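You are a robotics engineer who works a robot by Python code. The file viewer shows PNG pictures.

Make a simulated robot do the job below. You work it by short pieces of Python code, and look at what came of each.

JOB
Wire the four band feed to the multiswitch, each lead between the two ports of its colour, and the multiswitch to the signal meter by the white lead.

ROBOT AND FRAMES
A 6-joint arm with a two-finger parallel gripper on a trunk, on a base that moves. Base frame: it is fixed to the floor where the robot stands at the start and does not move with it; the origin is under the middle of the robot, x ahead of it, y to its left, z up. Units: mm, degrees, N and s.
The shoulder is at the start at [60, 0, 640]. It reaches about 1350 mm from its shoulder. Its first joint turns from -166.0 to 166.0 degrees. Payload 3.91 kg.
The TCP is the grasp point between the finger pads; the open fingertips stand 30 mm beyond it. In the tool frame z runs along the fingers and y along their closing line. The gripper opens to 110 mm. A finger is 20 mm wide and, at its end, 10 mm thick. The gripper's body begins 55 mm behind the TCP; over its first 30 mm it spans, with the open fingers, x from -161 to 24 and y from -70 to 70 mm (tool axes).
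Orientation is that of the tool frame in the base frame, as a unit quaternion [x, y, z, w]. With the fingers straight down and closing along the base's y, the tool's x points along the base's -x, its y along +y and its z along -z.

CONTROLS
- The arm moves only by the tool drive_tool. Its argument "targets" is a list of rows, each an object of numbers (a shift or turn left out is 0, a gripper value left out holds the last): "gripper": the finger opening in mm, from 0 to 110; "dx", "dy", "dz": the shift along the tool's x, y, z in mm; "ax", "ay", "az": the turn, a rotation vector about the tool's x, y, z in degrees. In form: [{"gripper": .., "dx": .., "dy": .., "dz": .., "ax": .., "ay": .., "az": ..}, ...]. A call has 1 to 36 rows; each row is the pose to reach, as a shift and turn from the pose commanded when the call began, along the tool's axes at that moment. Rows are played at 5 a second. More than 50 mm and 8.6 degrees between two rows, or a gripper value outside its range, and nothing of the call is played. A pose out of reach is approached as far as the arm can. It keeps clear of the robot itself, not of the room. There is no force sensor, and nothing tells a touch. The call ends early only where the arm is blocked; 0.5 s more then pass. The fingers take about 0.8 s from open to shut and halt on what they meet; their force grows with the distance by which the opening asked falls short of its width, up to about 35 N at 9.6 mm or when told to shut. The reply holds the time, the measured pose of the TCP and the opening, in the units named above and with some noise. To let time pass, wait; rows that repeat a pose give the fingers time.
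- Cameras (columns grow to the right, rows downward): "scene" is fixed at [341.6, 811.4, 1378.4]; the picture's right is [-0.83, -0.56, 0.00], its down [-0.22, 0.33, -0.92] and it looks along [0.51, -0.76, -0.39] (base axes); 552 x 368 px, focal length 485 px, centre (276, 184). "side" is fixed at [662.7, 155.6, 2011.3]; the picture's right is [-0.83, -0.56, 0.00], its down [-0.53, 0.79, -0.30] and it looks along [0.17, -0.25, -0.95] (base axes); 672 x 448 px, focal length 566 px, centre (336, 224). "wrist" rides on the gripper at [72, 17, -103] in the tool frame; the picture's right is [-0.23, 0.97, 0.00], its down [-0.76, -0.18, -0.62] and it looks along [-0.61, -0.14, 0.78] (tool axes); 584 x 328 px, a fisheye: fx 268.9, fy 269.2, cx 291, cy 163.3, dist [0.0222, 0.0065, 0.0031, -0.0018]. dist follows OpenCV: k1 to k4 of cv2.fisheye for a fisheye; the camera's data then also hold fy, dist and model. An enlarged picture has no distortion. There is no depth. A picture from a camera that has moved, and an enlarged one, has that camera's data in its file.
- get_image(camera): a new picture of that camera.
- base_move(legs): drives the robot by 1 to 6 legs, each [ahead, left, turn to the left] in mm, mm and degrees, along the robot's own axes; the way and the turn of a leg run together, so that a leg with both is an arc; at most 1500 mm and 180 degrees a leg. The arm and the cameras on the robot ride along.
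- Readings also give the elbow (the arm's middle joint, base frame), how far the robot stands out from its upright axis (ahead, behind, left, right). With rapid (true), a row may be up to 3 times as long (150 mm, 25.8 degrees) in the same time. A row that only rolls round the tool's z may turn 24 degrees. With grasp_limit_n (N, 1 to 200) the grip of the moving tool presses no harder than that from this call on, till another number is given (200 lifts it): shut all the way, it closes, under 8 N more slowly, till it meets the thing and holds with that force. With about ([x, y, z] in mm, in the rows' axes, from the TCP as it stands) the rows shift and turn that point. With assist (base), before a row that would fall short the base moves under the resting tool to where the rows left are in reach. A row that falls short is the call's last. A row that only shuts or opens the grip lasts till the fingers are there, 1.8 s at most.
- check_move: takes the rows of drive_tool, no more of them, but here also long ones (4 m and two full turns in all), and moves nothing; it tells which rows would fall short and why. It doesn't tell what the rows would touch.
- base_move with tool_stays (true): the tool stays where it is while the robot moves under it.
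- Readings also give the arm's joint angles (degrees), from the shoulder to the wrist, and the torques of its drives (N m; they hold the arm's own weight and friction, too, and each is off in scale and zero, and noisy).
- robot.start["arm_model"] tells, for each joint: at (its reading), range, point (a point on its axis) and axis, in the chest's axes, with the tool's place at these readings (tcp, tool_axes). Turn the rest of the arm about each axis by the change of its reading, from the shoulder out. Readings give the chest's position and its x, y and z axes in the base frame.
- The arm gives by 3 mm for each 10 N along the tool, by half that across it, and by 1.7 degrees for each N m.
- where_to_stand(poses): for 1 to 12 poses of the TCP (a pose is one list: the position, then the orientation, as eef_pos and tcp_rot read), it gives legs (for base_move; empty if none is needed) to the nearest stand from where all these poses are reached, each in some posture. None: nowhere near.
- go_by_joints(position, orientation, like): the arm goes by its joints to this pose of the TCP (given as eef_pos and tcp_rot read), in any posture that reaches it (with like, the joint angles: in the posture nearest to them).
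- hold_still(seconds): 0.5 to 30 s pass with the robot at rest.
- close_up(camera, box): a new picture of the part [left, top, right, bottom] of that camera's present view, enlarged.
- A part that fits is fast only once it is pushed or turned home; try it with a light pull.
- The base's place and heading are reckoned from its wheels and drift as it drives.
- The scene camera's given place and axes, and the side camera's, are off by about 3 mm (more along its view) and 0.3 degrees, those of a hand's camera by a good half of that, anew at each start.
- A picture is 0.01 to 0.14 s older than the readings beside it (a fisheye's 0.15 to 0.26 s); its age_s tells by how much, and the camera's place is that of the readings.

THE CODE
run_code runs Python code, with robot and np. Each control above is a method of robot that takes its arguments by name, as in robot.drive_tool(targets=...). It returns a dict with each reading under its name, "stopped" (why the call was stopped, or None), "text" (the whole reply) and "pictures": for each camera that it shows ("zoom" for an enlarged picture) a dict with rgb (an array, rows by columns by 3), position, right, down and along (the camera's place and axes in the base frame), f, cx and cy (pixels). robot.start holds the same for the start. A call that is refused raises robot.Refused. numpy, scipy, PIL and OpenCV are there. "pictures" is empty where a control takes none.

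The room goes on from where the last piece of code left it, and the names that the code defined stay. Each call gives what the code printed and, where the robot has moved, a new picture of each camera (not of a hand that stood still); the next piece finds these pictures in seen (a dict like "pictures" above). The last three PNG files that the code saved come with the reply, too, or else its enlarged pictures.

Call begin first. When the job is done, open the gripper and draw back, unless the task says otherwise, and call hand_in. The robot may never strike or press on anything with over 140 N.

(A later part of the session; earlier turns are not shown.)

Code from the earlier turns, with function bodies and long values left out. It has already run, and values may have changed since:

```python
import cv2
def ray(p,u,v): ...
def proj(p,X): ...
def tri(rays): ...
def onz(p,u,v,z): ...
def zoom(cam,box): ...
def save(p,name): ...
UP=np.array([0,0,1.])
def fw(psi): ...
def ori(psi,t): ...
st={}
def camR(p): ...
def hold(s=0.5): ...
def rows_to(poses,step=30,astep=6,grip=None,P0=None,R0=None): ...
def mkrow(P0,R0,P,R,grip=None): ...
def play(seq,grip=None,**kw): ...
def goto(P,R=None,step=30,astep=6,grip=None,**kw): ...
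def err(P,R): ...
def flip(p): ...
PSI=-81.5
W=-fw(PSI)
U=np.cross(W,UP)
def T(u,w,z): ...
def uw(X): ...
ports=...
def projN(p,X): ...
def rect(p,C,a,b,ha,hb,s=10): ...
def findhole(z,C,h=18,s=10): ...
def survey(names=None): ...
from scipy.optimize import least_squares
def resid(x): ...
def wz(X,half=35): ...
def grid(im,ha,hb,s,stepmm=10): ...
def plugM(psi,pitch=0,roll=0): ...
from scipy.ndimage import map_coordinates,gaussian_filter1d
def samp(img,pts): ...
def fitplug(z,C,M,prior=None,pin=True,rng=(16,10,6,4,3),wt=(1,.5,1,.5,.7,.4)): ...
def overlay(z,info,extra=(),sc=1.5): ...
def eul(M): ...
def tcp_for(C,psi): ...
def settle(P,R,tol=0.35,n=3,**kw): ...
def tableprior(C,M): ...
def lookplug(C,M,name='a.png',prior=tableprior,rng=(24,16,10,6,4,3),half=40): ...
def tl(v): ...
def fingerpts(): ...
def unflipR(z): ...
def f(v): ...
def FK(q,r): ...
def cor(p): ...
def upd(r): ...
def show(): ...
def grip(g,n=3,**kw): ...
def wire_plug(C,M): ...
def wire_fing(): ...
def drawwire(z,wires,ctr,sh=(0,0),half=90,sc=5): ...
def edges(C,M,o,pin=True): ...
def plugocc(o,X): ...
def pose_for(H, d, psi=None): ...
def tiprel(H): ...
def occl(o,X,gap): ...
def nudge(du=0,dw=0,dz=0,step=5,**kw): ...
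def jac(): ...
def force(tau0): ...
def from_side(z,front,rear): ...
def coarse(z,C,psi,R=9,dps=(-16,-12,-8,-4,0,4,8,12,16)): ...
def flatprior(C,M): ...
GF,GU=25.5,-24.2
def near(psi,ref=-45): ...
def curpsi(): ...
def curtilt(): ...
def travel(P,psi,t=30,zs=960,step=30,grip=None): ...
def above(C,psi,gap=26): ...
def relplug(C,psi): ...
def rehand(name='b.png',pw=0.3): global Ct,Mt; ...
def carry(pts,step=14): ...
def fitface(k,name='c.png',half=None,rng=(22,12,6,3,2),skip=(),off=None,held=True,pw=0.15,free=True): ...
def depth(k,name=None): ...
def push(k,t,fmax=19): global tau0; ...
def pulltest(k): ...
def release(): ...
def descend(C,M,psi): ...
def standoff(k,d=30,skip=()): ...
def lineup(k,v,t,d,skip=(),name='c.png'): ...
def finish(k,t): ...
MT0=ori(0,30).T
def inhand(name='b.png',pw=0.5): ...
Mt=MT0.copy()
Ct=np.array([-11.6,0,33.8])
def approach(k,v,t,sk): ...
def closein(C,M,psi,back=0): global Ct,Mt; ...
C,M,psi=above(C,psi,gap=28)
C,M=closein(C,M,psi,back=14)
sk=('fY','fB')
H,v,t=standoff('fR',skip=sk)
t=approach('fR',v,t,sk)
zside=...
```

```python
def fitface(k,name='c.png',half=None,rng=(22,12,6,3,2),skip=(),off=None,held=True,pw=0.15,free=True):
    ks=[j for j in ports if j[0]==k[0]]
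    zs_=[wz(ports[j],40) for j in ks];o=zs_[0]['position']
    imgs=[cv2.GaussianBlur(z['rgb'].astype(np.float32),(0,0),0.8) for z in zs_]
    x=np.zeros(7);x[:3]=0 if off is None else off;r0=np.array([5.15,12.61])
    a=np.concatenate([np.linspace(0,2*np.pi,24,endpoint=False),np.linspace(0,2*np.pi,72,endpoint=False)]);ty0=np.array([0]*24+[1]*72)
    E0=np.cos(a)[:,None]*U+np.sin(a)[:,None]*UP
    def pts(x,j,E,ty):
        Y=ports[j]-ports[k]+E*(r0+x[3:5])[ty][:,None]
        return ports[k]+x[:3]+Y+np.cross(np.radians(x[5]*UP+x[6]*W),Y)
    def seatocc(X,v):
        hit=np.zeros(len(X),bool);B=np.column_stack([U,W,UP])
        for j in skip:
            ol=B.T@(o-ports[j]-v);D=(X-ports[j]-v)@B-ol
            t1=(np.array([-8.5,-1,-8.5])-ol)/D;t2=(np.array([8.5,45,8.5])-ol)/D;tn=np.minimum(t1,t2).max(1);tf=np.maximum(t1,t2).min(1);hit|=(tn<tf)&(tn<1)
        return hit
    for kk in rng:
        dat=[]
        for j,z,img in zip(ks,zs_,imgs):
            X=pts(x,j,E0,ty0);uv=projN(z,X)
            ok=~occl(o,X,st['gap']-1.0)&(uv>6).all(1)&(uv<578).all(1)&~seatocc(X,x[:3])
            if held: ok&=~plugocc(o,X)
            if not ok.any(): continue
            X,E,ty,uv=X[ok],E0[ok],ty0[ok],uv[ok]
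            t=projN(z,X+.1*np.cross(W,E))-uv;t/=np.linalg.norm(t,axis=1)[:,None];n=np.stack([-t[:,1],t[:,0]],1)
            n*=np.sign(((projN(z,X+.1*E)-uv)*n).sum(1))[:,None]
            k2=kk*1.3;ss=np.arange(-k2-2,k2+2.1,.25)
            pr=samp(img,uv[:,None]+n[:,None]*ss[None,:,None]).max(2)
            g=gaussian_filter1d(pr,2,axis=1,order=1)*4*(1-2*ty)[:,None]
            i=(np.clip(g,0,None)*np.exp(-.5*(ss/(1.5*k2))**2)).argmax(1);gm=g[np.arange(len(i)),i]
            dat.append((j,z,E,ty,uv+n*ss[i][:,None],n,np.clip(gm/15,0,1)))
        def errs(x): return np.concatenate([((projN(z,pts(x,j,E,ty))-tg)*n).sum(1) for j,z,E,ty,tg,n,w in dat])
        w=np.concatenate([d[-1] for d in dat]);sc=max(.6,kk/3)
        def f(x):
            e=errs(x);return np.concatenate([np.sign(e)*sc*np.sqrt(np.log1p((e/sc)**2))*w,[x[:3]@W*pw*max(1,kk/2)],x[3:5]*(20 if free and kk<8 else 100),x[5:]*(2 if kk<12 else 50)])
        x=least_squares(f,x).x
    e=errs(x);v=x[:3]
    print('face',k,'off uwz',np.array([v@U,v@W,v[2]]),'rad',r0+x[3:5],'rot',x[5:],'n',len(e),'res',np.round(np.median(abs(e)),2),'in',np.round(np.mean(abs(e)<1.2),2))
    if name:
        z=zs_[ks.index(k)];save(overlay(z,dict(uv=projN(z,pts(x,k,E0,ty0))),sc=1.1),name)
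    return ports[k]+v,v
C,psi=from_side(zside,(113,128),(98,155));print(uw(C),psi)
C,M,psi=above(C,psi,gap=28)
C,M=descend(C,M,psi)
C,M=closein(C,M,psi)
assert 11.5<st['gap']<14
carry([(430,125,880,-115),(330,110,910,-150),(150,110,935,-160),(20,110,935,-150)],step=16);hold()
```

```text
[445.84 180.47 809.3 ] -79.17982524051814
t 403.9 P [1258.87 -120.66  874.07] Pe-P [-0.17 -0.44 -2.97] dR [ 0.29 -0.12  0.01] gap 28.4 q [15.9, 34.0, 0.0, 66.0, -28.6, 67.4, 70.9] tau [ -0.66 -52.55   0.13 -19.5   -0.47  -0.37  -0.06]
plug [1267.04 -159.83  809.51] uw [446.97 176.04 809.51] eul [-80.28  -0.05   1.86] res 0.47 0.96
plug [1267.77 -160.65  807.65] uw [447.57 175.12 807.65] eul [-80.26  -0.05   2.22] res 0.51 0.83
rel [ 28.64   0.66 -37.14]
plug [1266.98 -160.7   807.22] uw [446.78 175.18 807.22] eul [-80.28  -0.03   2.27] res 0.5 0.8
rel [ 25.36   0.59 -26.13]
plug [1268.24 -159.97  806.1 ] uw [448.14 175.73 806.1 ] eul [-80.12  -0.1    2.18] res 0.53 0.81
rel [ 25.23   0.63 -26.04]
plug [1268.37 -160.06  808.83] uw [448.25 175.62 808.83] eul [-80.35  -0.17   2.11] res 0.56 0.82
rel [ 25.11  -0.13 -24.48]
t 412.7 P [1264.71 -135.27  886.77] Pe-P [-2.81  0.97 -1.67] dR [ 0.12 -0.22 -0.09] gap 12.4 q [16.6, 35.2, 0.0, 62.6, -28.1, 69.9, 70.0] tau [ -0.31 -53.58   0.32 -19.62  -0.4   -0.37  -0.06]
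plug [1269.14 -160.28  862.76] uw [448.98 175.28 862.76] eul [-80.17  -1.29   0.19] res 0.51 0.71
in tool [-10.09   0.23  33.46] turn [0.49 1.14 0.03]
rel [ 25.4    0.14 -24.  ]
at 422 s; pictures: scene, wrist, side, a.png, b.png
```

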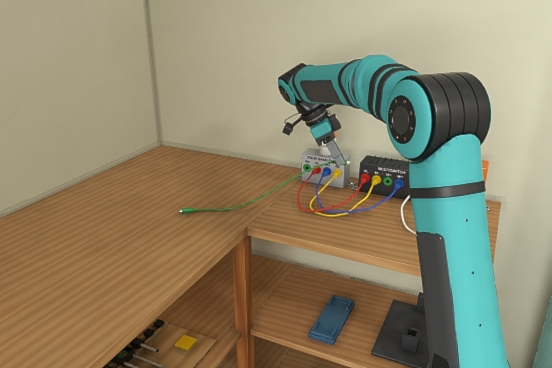

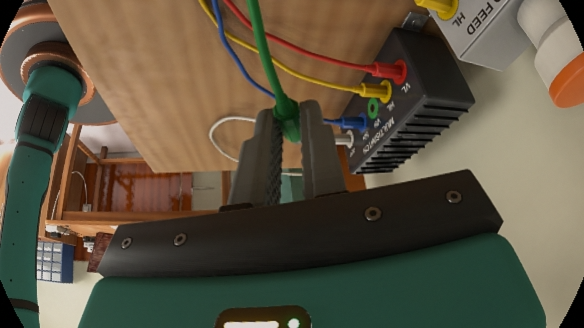

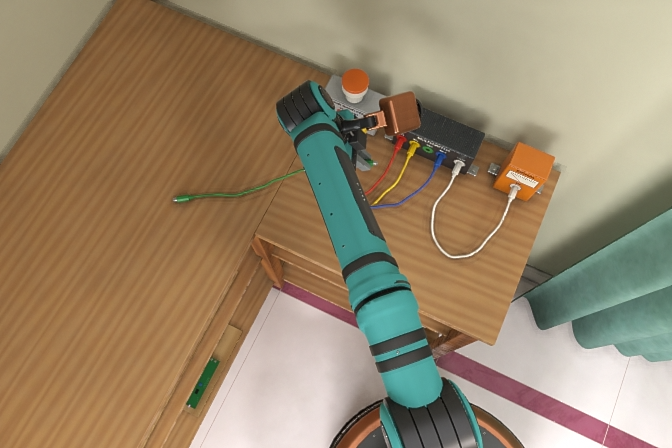

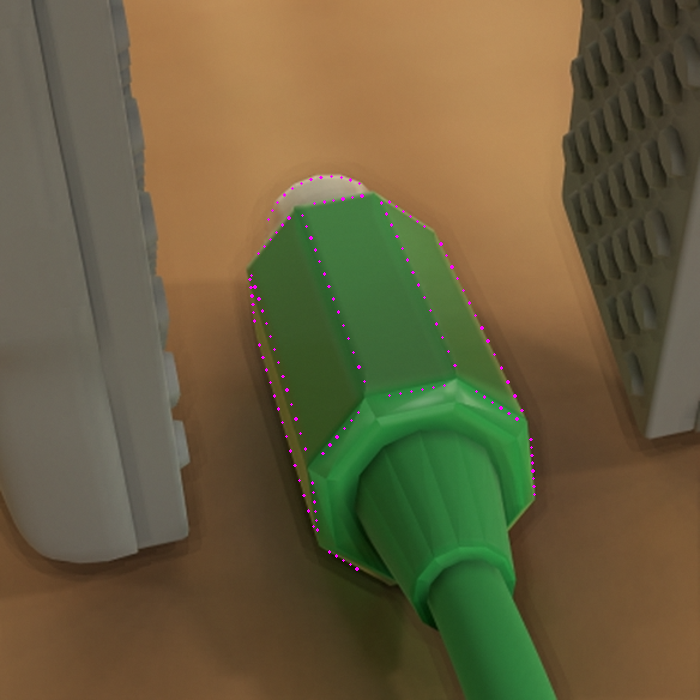

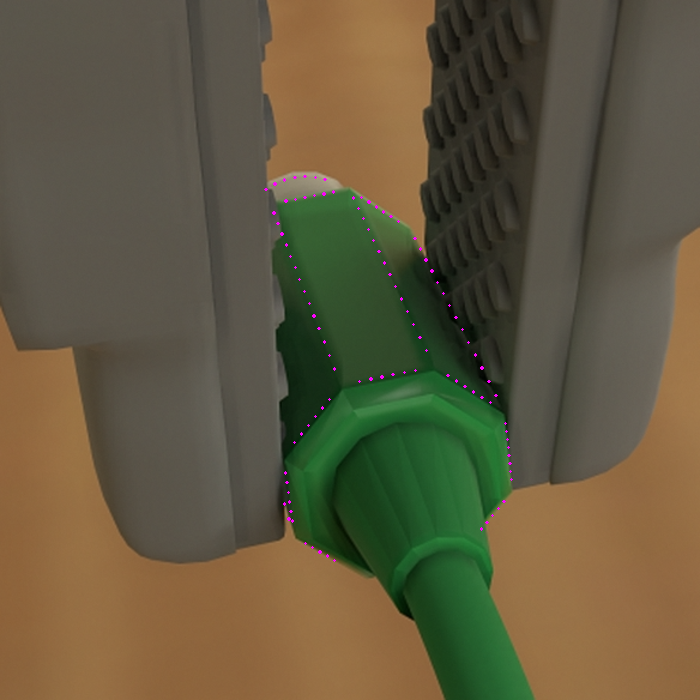

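```python
carry([(-55,85,920,-110),(-70,58,890,-82)],step=12)
sk=('mW','mY','mB','mR')
ports['mG']=ports['mG']-U*2
for j in sk: ports[j]=ports[j]-U*2
H,v,t=standoff('mG',d=25,skip=sk)
z=wz(ports['mG']+W*30,100);save(z,'a.png')
```

```text
t 427.8 P [ 773.05 -356.49  872.74] Pe-P [-0.55  1.99 -0.64] dR [ 0.05 -0.06 -0.01] gap 12.4 q [50.2, 6.4, 0.0, 106.8, -22.9, 41.7, 44.8] tau [ -0.42 -28.83   0.37 -18.94  -0.1   -0.62  -0.13]
plug [ 776.92 -382.75  849.04] uw [-70.72  28.01 849.04] eul [-81.89   0.92   0.27] res 0.11 0.92
in tool [-10.61   0.01  33.97] turn [ 0.18 -0.03 -0.19]
rel [ 26.55   0.04 -23.71]
face mG off uwz [-0.11 -1.62 -0.96] rad [ 5.15 12.63] rot [-0.52  0.15] n 137 res 0.15 in 0.99
tip [ 0.32 26.44  0.43] eul [-81.89   0.92   0.27]
at 428 s; pictures: scene, wrist, side, b.png, a.png
```

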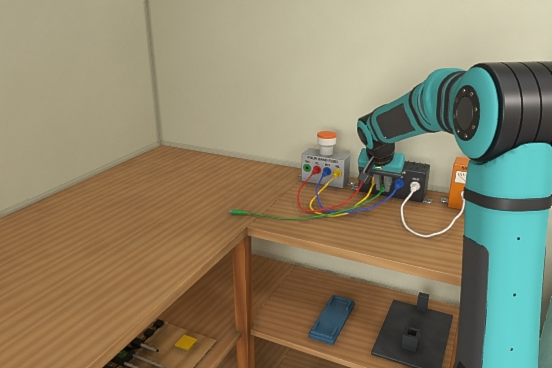

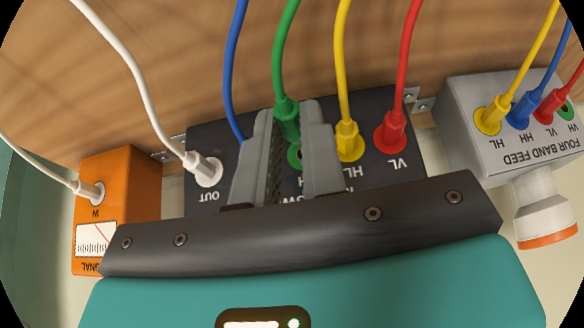

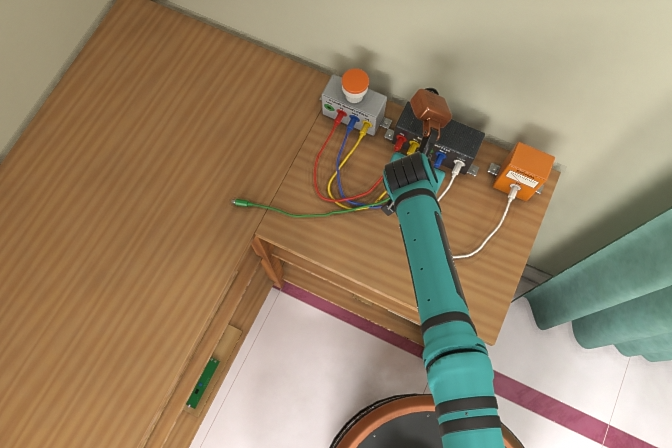

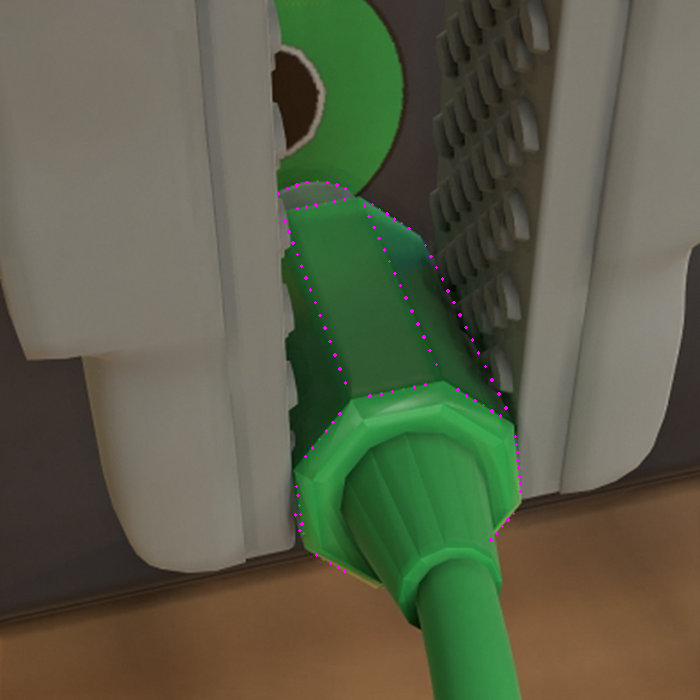

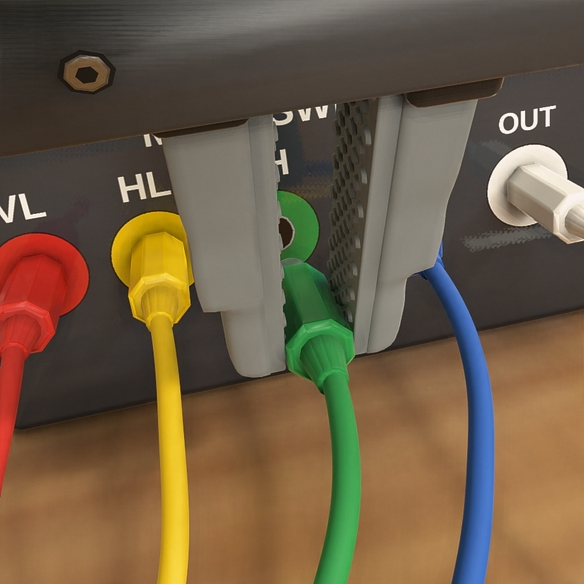

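```python
t=approach('mG',v,t,sk)
if finish('mG',t):
    travel(T(-200,170,1000),PSI,zs=1000);hold()
    zside=zoom('side',[210,100,450,260]);save(zside,'a.png')
```

```text
face mG off uwz [-0.01  0.08 -1.3 ] rad [ 5.15 12.64] rot [-0.52  0.24] n 125 res 0.13 in 0.98
tip [ 0.49  9.71 -0.88] eul [-81.85   0.93   0.24]
face mG off uwz [ 0.11 -0.52  0.33] rad [ 5.14 12.63] rot [-0.6   0.23] n 122 res 0.15 in 0.99
tip [-0.62  2.67  0.37] eul [-81.95   0.85   0.27]
d 0.95 [ 0.28 -1.9  -0.35] [-72.13  29.49 871.6 ]
d 1.7 [ 0.48 -4.13 -1.46] [-73.13  28.22 871.  ]
d 3.1 [ 2.06 -6.42 -1.85] [-71.82  28.23 872.2 ]
d 4.05 [  1.47 -10.02  -0.99] [-72.4   24.98 871.2 ]
d 5.8 [ 0.78 -8.22 -3.14] [-70.68  23.   872.6 ]
d 7.85 [ 0.28 -7.78 -0.98] [-71.92  22.78 872.5 ]
d 8.95 [ -0.67 -14.21   0.16] [-71.98  22.39 872.7 ]
d 9.4 [  1.33 -20.37  -0.09] [-71.49  22.31 872.5 ]
plug [ 782.46 -414.98  851.12] uw [-70.    -4.68 851.12] eul [-81.93  -0.23   0.41] res 0.23 0.81
in tool [-10.33   0.08  33.59] turn [ 0.26  0.19 -0.24]
rel [ 25.73   0.12 -23.94]
depth 9.35
pull 4 9.45 [  1.81 -11.95  -1.07] [-71.49  22.31 872.4 ]
pull 6 9.25 [-0.11 -5.74 -2.37] [-71.46  22.51 872.2 ]
pull 7 9.25 [-0.77 -3.31 -1.54] [-71.54  22.62 872.1 ]
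pull 8 9.25 [-0.68  1.62 -1.61] [-72.14  22.71 872.2 ]
re 9.3 [ -0.42 -10.35   0.46]
at 445 s; pictures: scene, wrist, side, b.png, c.png, a.png
```

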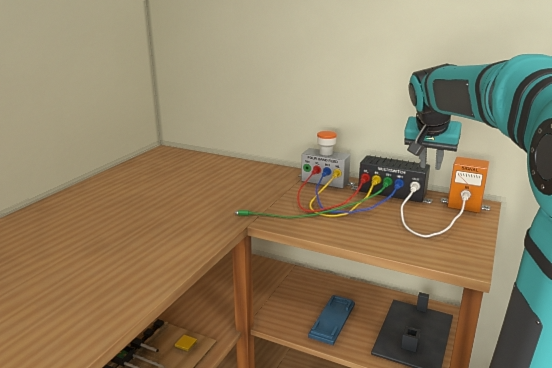

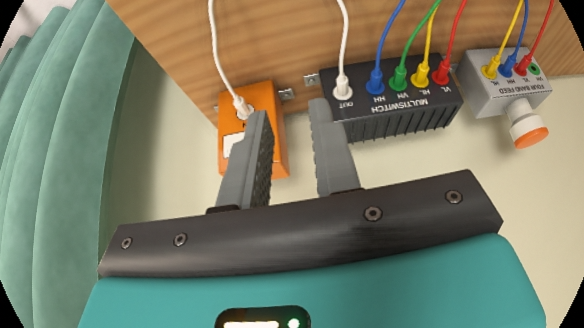

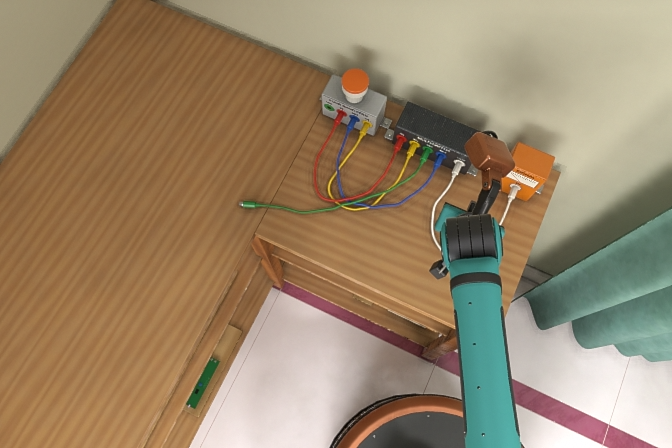

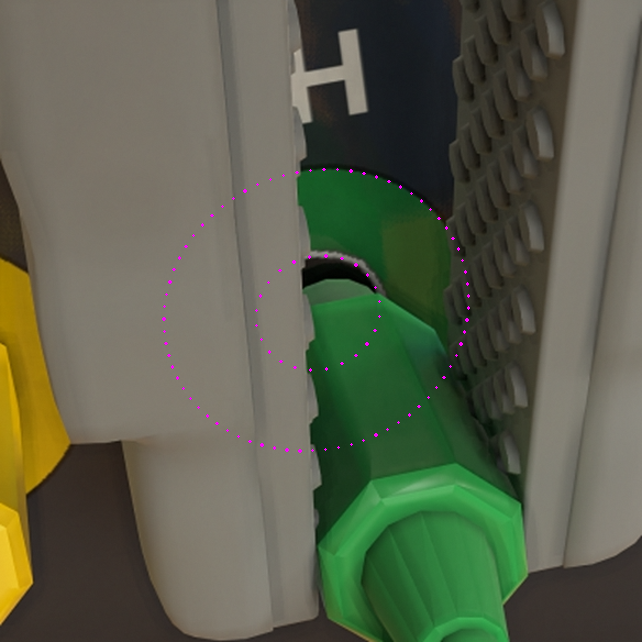

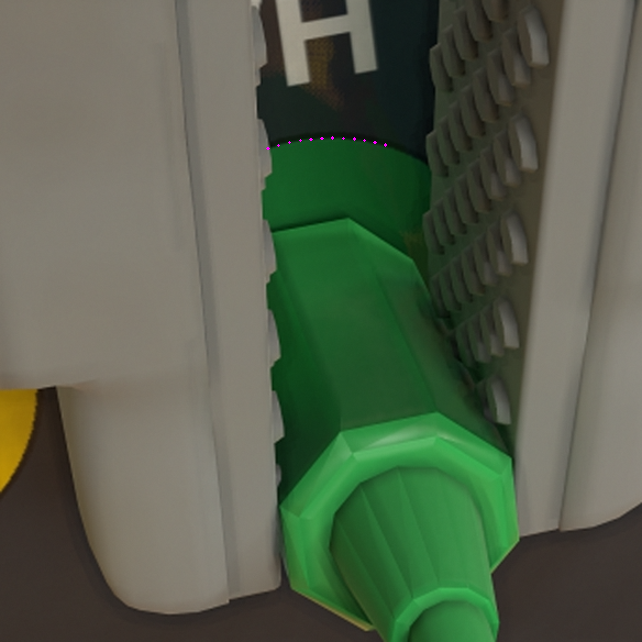

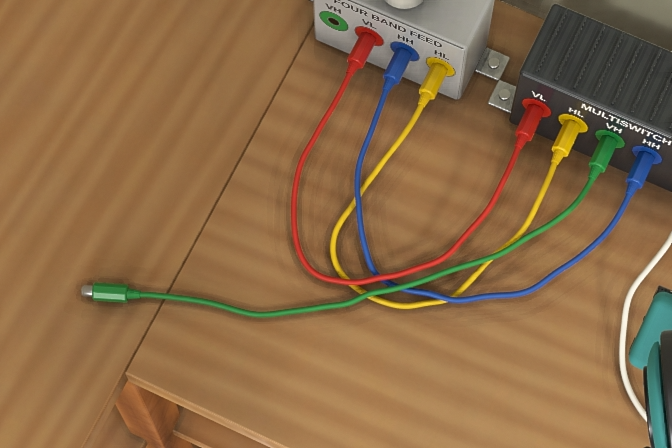

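```python
C,psi=from_side(zside,(93,292),(128,294));print(uw(C),psi)
C,M,psi=above(C,psi,gap=28)
C,M=descend(C,M,psi)
C,M=closein(C,M,psi,back=14)
assert 11.5<st['gap']<14
carry([(235,205,890,5),(215,140,900,-30),(192,90,900,-62),(177,60,885,-80)])
sk=('fY','fB','fR')
for j in ('fY','fB','fR','fG'): ports[j]=ports[j]-U*1.7-W*2-UP*1.4
H,v,t=standoff('fG',d=27,skip=sk)
```

```text
[252.71 276.3  809.3 ] 30.502514200007987
t 450.2 P [1025.96 -107.24  871.03] Pe-P [ 0.24 -0.66 -1.73] dR [ 0.17  0.12 -0.04] gap 28.4 q [34.1, 13.0, 0.0, 98.4, 32.4, 59.2, -79.8] tau [ -0.57 -34.69   0.51 -18.73   0.85  -0.15  -0.03]
plug [1060.99  -93.13  808.45] uw [253.04 272.46 808.45] eul [29.75 -0.42  0.19] res 0.47 0.94
plug [1061.82  -93.62  808.49] uw [253.79 271.85 808.49] eul [29.7  -0.53  0.17] res 0.5 0.85
rel [ 26.2   -0.73 -39.43]
plug [1062.33  -92.59  808.67] uw [254.45 272.79 808.67] eul [29.77 -0.58  0.2 ] res 0.52 0.75
rel [ 25.47  -0.06 -26.7 ]
plug [1062.07  -93.46  807.2 ] uw [254.06 271.98 807.2 ] eul [29.65 -0.43  0.16] res 0.55 0.78
rel [ 25.23   0.13 -25.87]
plug [1062.85  -93.39  806.92] uw [254.84 271.93 806.92] eul [29.71 -0.51  0.2 ] res 0.49 0.76
rel [ 25.29   0.11 -25.02]
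t 458.8 P [1028.64 -111.97  888.85] Pe-P [-1.04 -2.23 -1.95] dR [ 0.12  0.3  -0.13] gap 12.4 q [34.2, 12.9, 0.0, 96.6, 31.1, 60.5, -77.5] tau [ -0.66 -35.32   0.69 -18.68   0.92  -0.22  -0.06]
plug [1051.79  -98.9   864.5 ] uw [243.09 268.11 864.5 ] eul [29.59 -0.51  0.69] res 0.52 0.78
in tool [-10.84  -0.09  34.38] turn [0.61 0.5  0.01]
rel [ 26.58  -0.07 -24.36]
t 467.0 P [1015.99 -318.06  871.86] Pe-P [-0.49  2.26 -2.86] dR [ 0.19 -0.2   0.1 ] gap 12.4 q [34.6, 20.6, 0.0, 87.7, -27.5, 52.5, 60.0] tau [ -0.45 -41.68   0.26 -19.15  -0.28  -0.53  -0.09]
plug [1019.88 -344.3   847.98] uw [175.26  30.13 847.98] eul [-81.47   0.07   0.8 ] res 0.49 0.77
in tool [-10.58   0.04  34.09] turn [0.6  0.7  0.36]
rel [ 26.52   0.1  -23.88]
face fG off uwz [-0.97 -0.91 -0.24] rad [ 5.16 12.61] rot [-0.25  0.11] n 77 res 0.11 in 0.97
tip [ 1.94 29.84 -1.07] eul [-81.47   0.07   0.8 ]
at 467 s; pictures: scene, wrist, side, a.png, b.png
```

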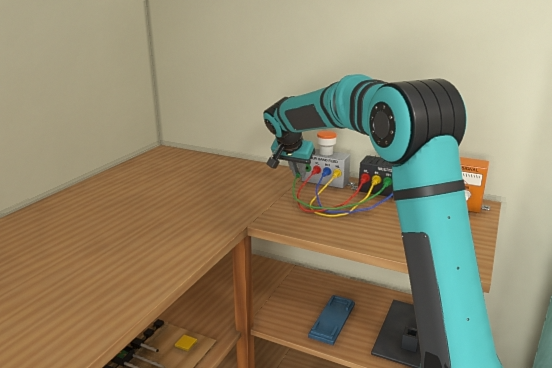

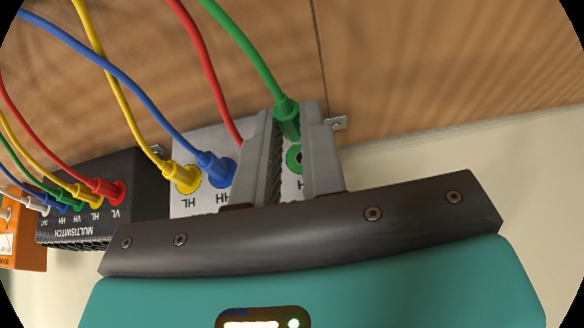

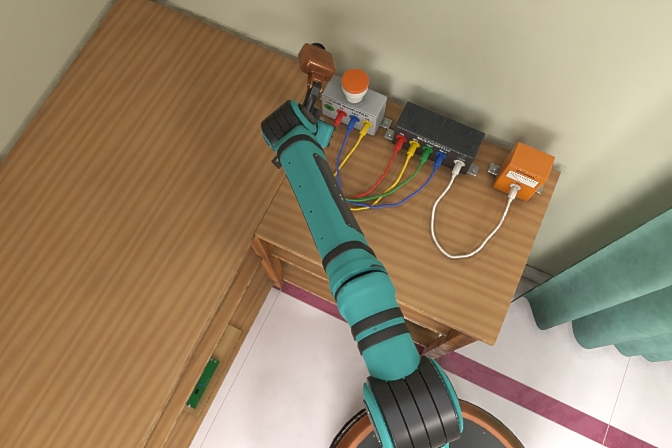

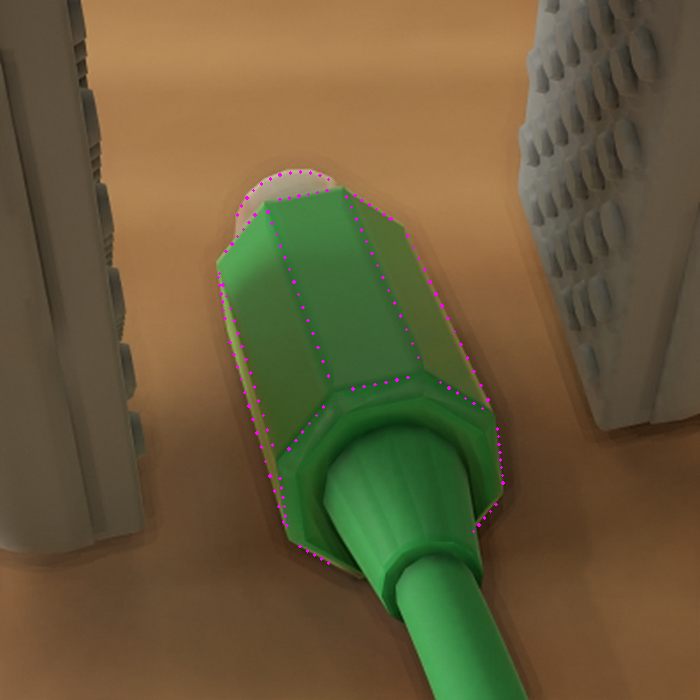

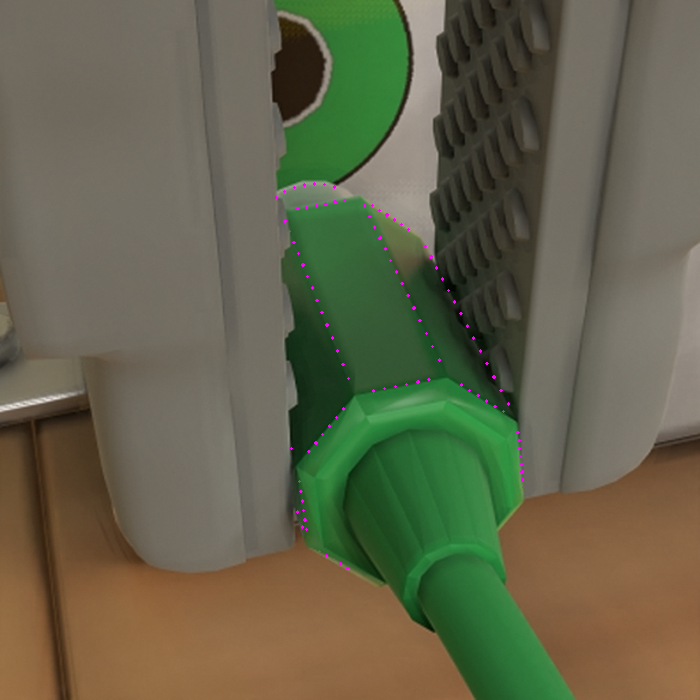

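```python
t=approach('fG',v,t,sk)
if finish('fG',t):
    travel(T(-250,220,1050),PSI,zs=1000);hold()
    zoom('side',[312,88,412,155]);zoom('side',[385,125,535,215]);zoom('scene',[285,120,505,250])
```

```text
face fG off uwz [-0.68 -1.   -0.99] rad [ 5.15 12.62] rot [-0.44  0.08] n 77 res 0.12 in 1.0
tip [-0.27  7.81 -0.82] eul [-81.53   0.03   0.77]
face fG off uwz [-1.31  0.64 -0.2 ] rad [ 5.13 12.6 ] rot [-0.23  0.09] n 76 res 0.12 in 0.97
tip [0.73 3.41 0.47] eul [-81.43  -0.06   0.79]
d 0.85 [ 0.27 -0.94  1.82] [173.18  27.61 871.1 ]
d 1.2 [ 1.05 -2.79  1.4 ] [172.67  25.56 870.4 ]
d 1.75 [ 0.86 -3.67  1.  ] [172.66  25.46 870.4 ]
d 3.2 [ 2.35 -6.57 -0.89] [173.78  24.18 871.5 ]
d 3.6 [ 2.61 -9.53 -0.83] [172.92  22.49 871.1 ]
d 6.8 [ 3.26 -8.16 -1.22] [174.09  19.48 871.4 ]
d 8.1 [  4.07 -11.3   -0.35] [173.24  18.5  872.2 ]
d 8.9 [  4.25 -12.44  -0.1 ] [173.22  18.4  872.3 ]
d 9.0 [  5.65 -19.77   1.64] [173.31  18.28 872.4 ]
plug [1024.64 -382.4   849.42] uw [174.33  -8.26 849.42] eul [-81.91  -0.64   0.61] res 0.46 0.82
in tool [-10.3    0.05  33.51] turn [0.66 0.47 0.15]
rel [ 25.6    0.04 -23.95]
depth 9.35
pull 4 9.35 [  2.6  -10.79  -0.31] [173.32  18.38 872.3 ]
pull 6 9.3 [ 1.15 -5.47 -1.23] [173.14  18.51 872.2 ]
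pull 7 9.4 [-0.29 -2.06 -1.74] [173.15  18.61 872.1 ]
pull 8 9.15 [ 0.28 -0.27 -1.93] [173.05  18.63 872.  ]
pull 9 9.1 [ 0.68  2.86 -0.57] [173.07  18.72 871.9 ]
re 9.05 [ 3.71 -7.58  1.27]
at 486 s; pictures: scene, wrist, side, b.png, c.png
```

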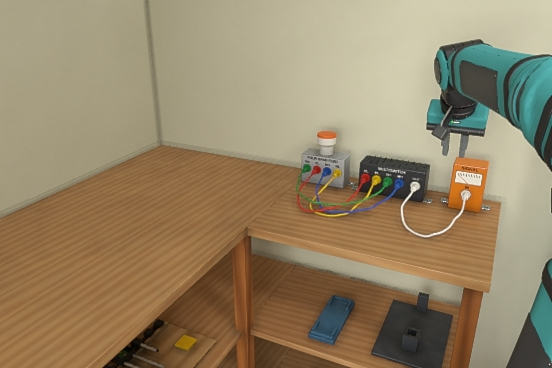

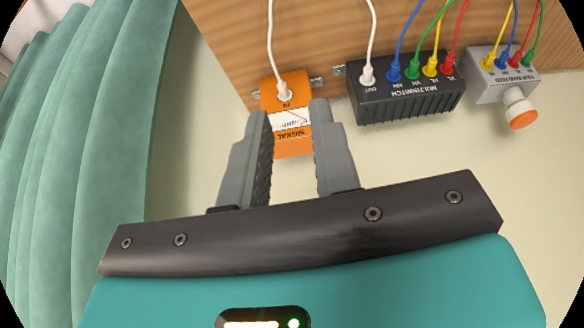

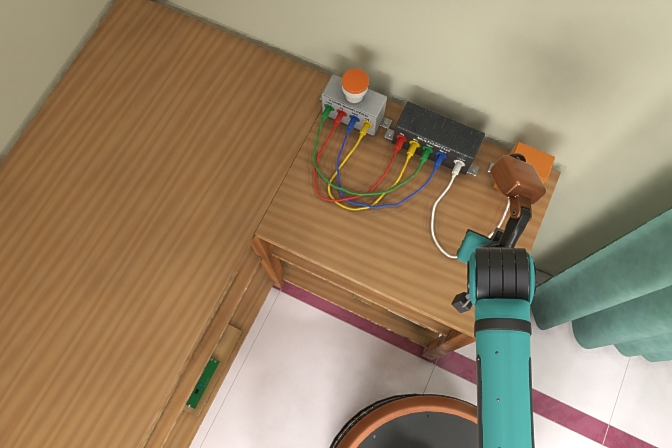

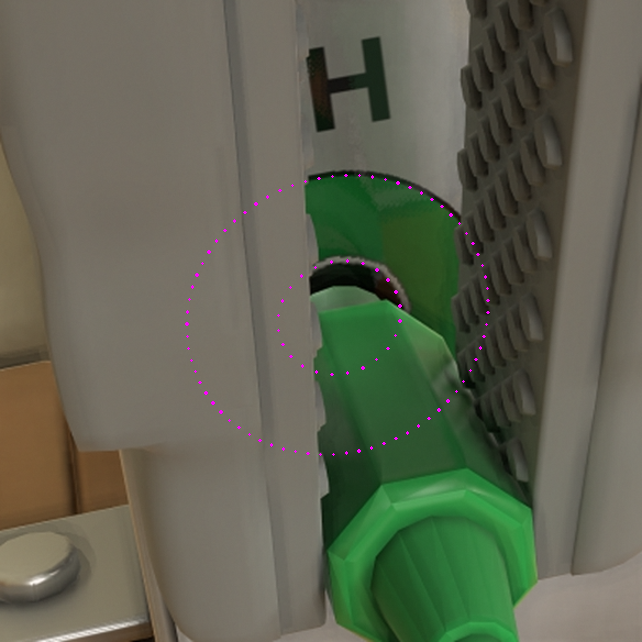

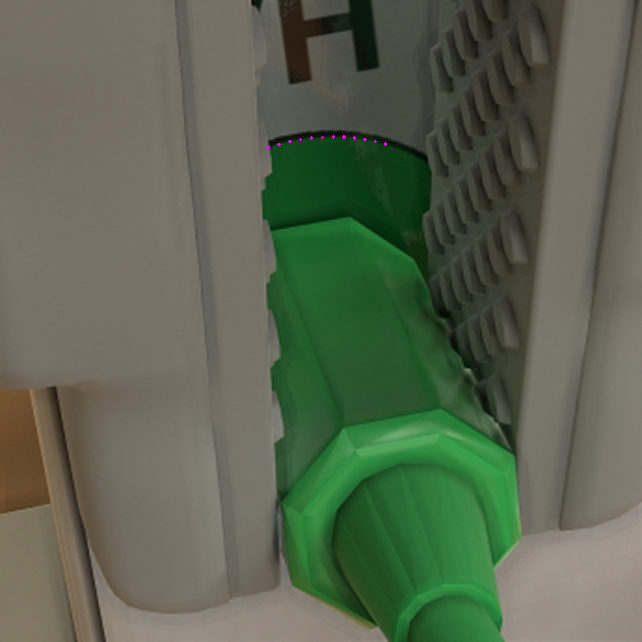

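```python
ims=[]
for u,ks in [(95,['fG','fR','fB','fY']),(-85,['mR','mY','mG','mB','mW']),(-270,['sW'])]:
    travel(T(u,62,935),-150,t=5,zs=1000,grip=110);hold()
    for k in ks:
        z=wz(ports[k]+W*12,30);ims.append(cv2.resize(z['rgb'],(330,330),interpolation=cv2.INTER_AREA))
save(np.vstack([np.hstack(ims[:4]),np.hstack(ims[4:8])]),'a.png');save(np.hstack(ims[8:]),'b.png')
```

```text
at 500 s; pictures: scene, wrist, side, a.png, b.png
```

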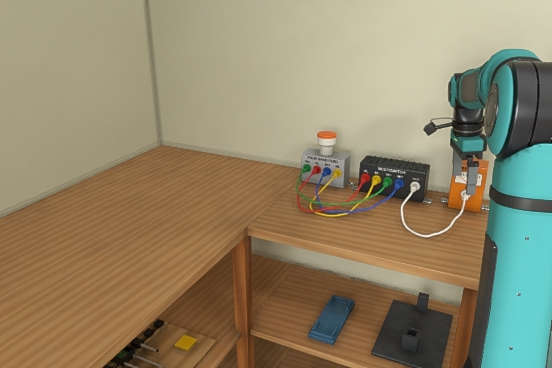

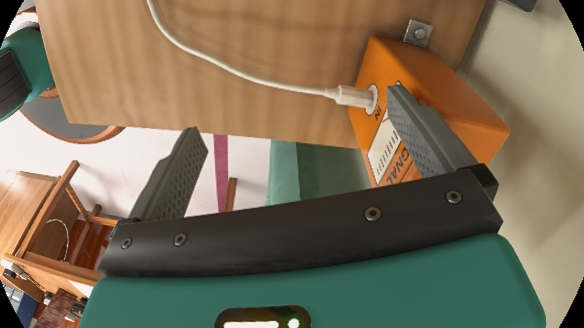

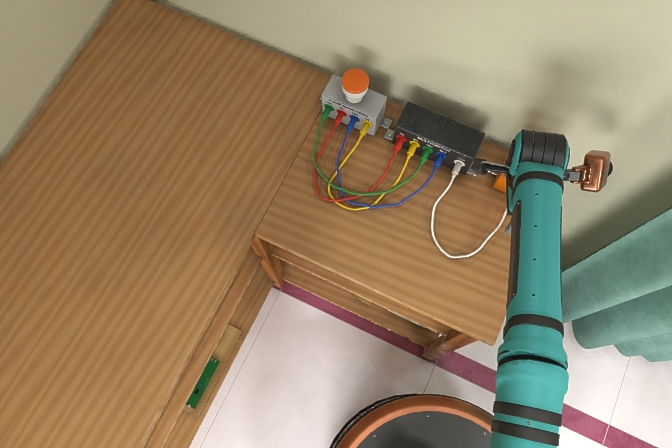

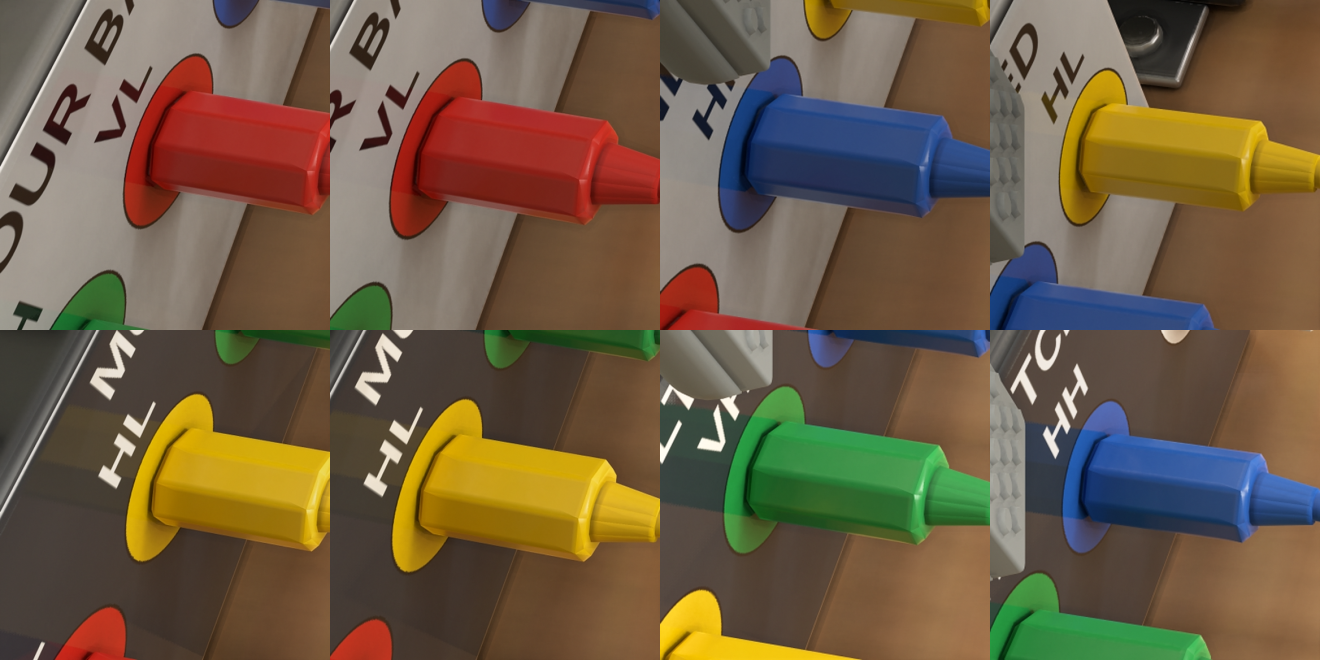

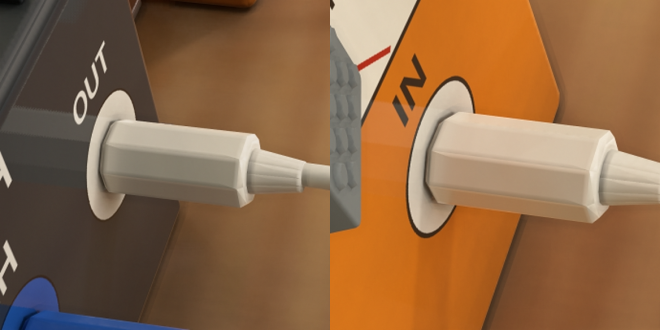

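```python
ims=[]
for u,k in [(-10,'mR'),(170,'fG')]:
    travel(T(u,65,940),-150,t=5,zs=1000);hold()
    ims.append(wz(ports[k]+W*12,30)['rgb'])
save(np.hstack(ims),'a.png')
travel(T(-200,260,1140),-100,t=0,zs=1100,grip=110);hold(5);show()
save(zoom('scene',[285,120,505,250]),'b.png');save(zoom('side',[295,65,565,275]),'c.png')
```

```text
t 517.9 P [ 614.25 -172.3  1138.17] Pe-P [-0.25  1.4   0.43] dR [-0.13 -0.03  0.01] gap 110.2 q [57.4, -9.5, 0.0, 92.6, 0.1, 96.6, 42.0] tau [ -0.2  -14.1    0.38 -18.73   0.14  -0.23  -0.11]
at 518 s; pictures: scene, wrist, side, a.png, b.png, c.png
```

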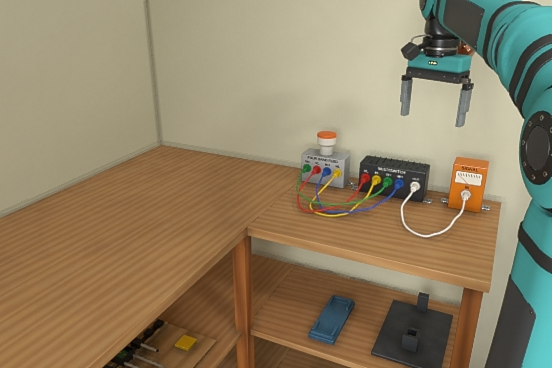

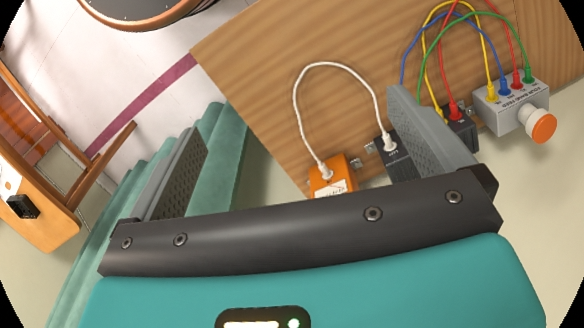

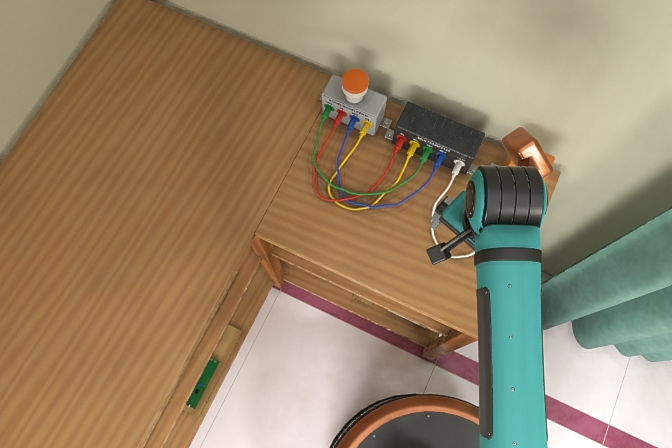

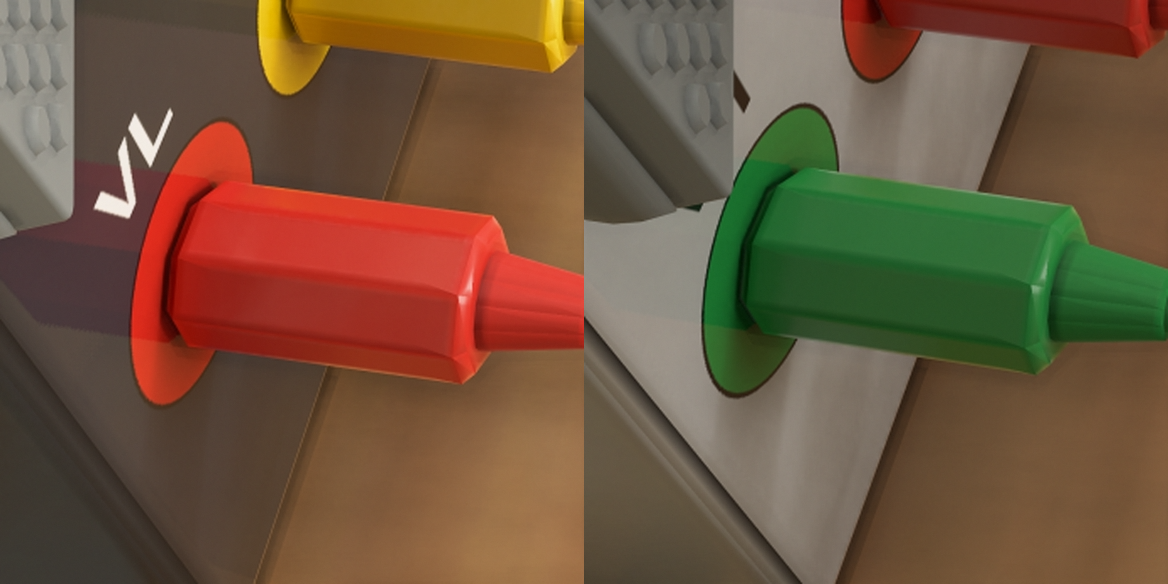

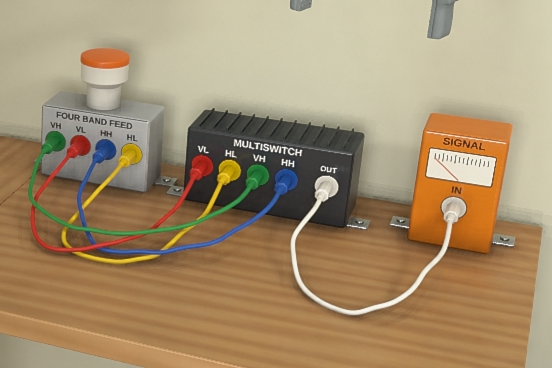

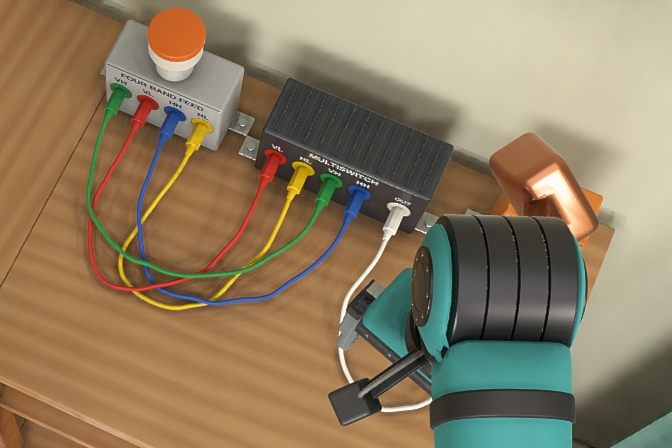

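Request:
hand_in()

```text
Handed in.
```

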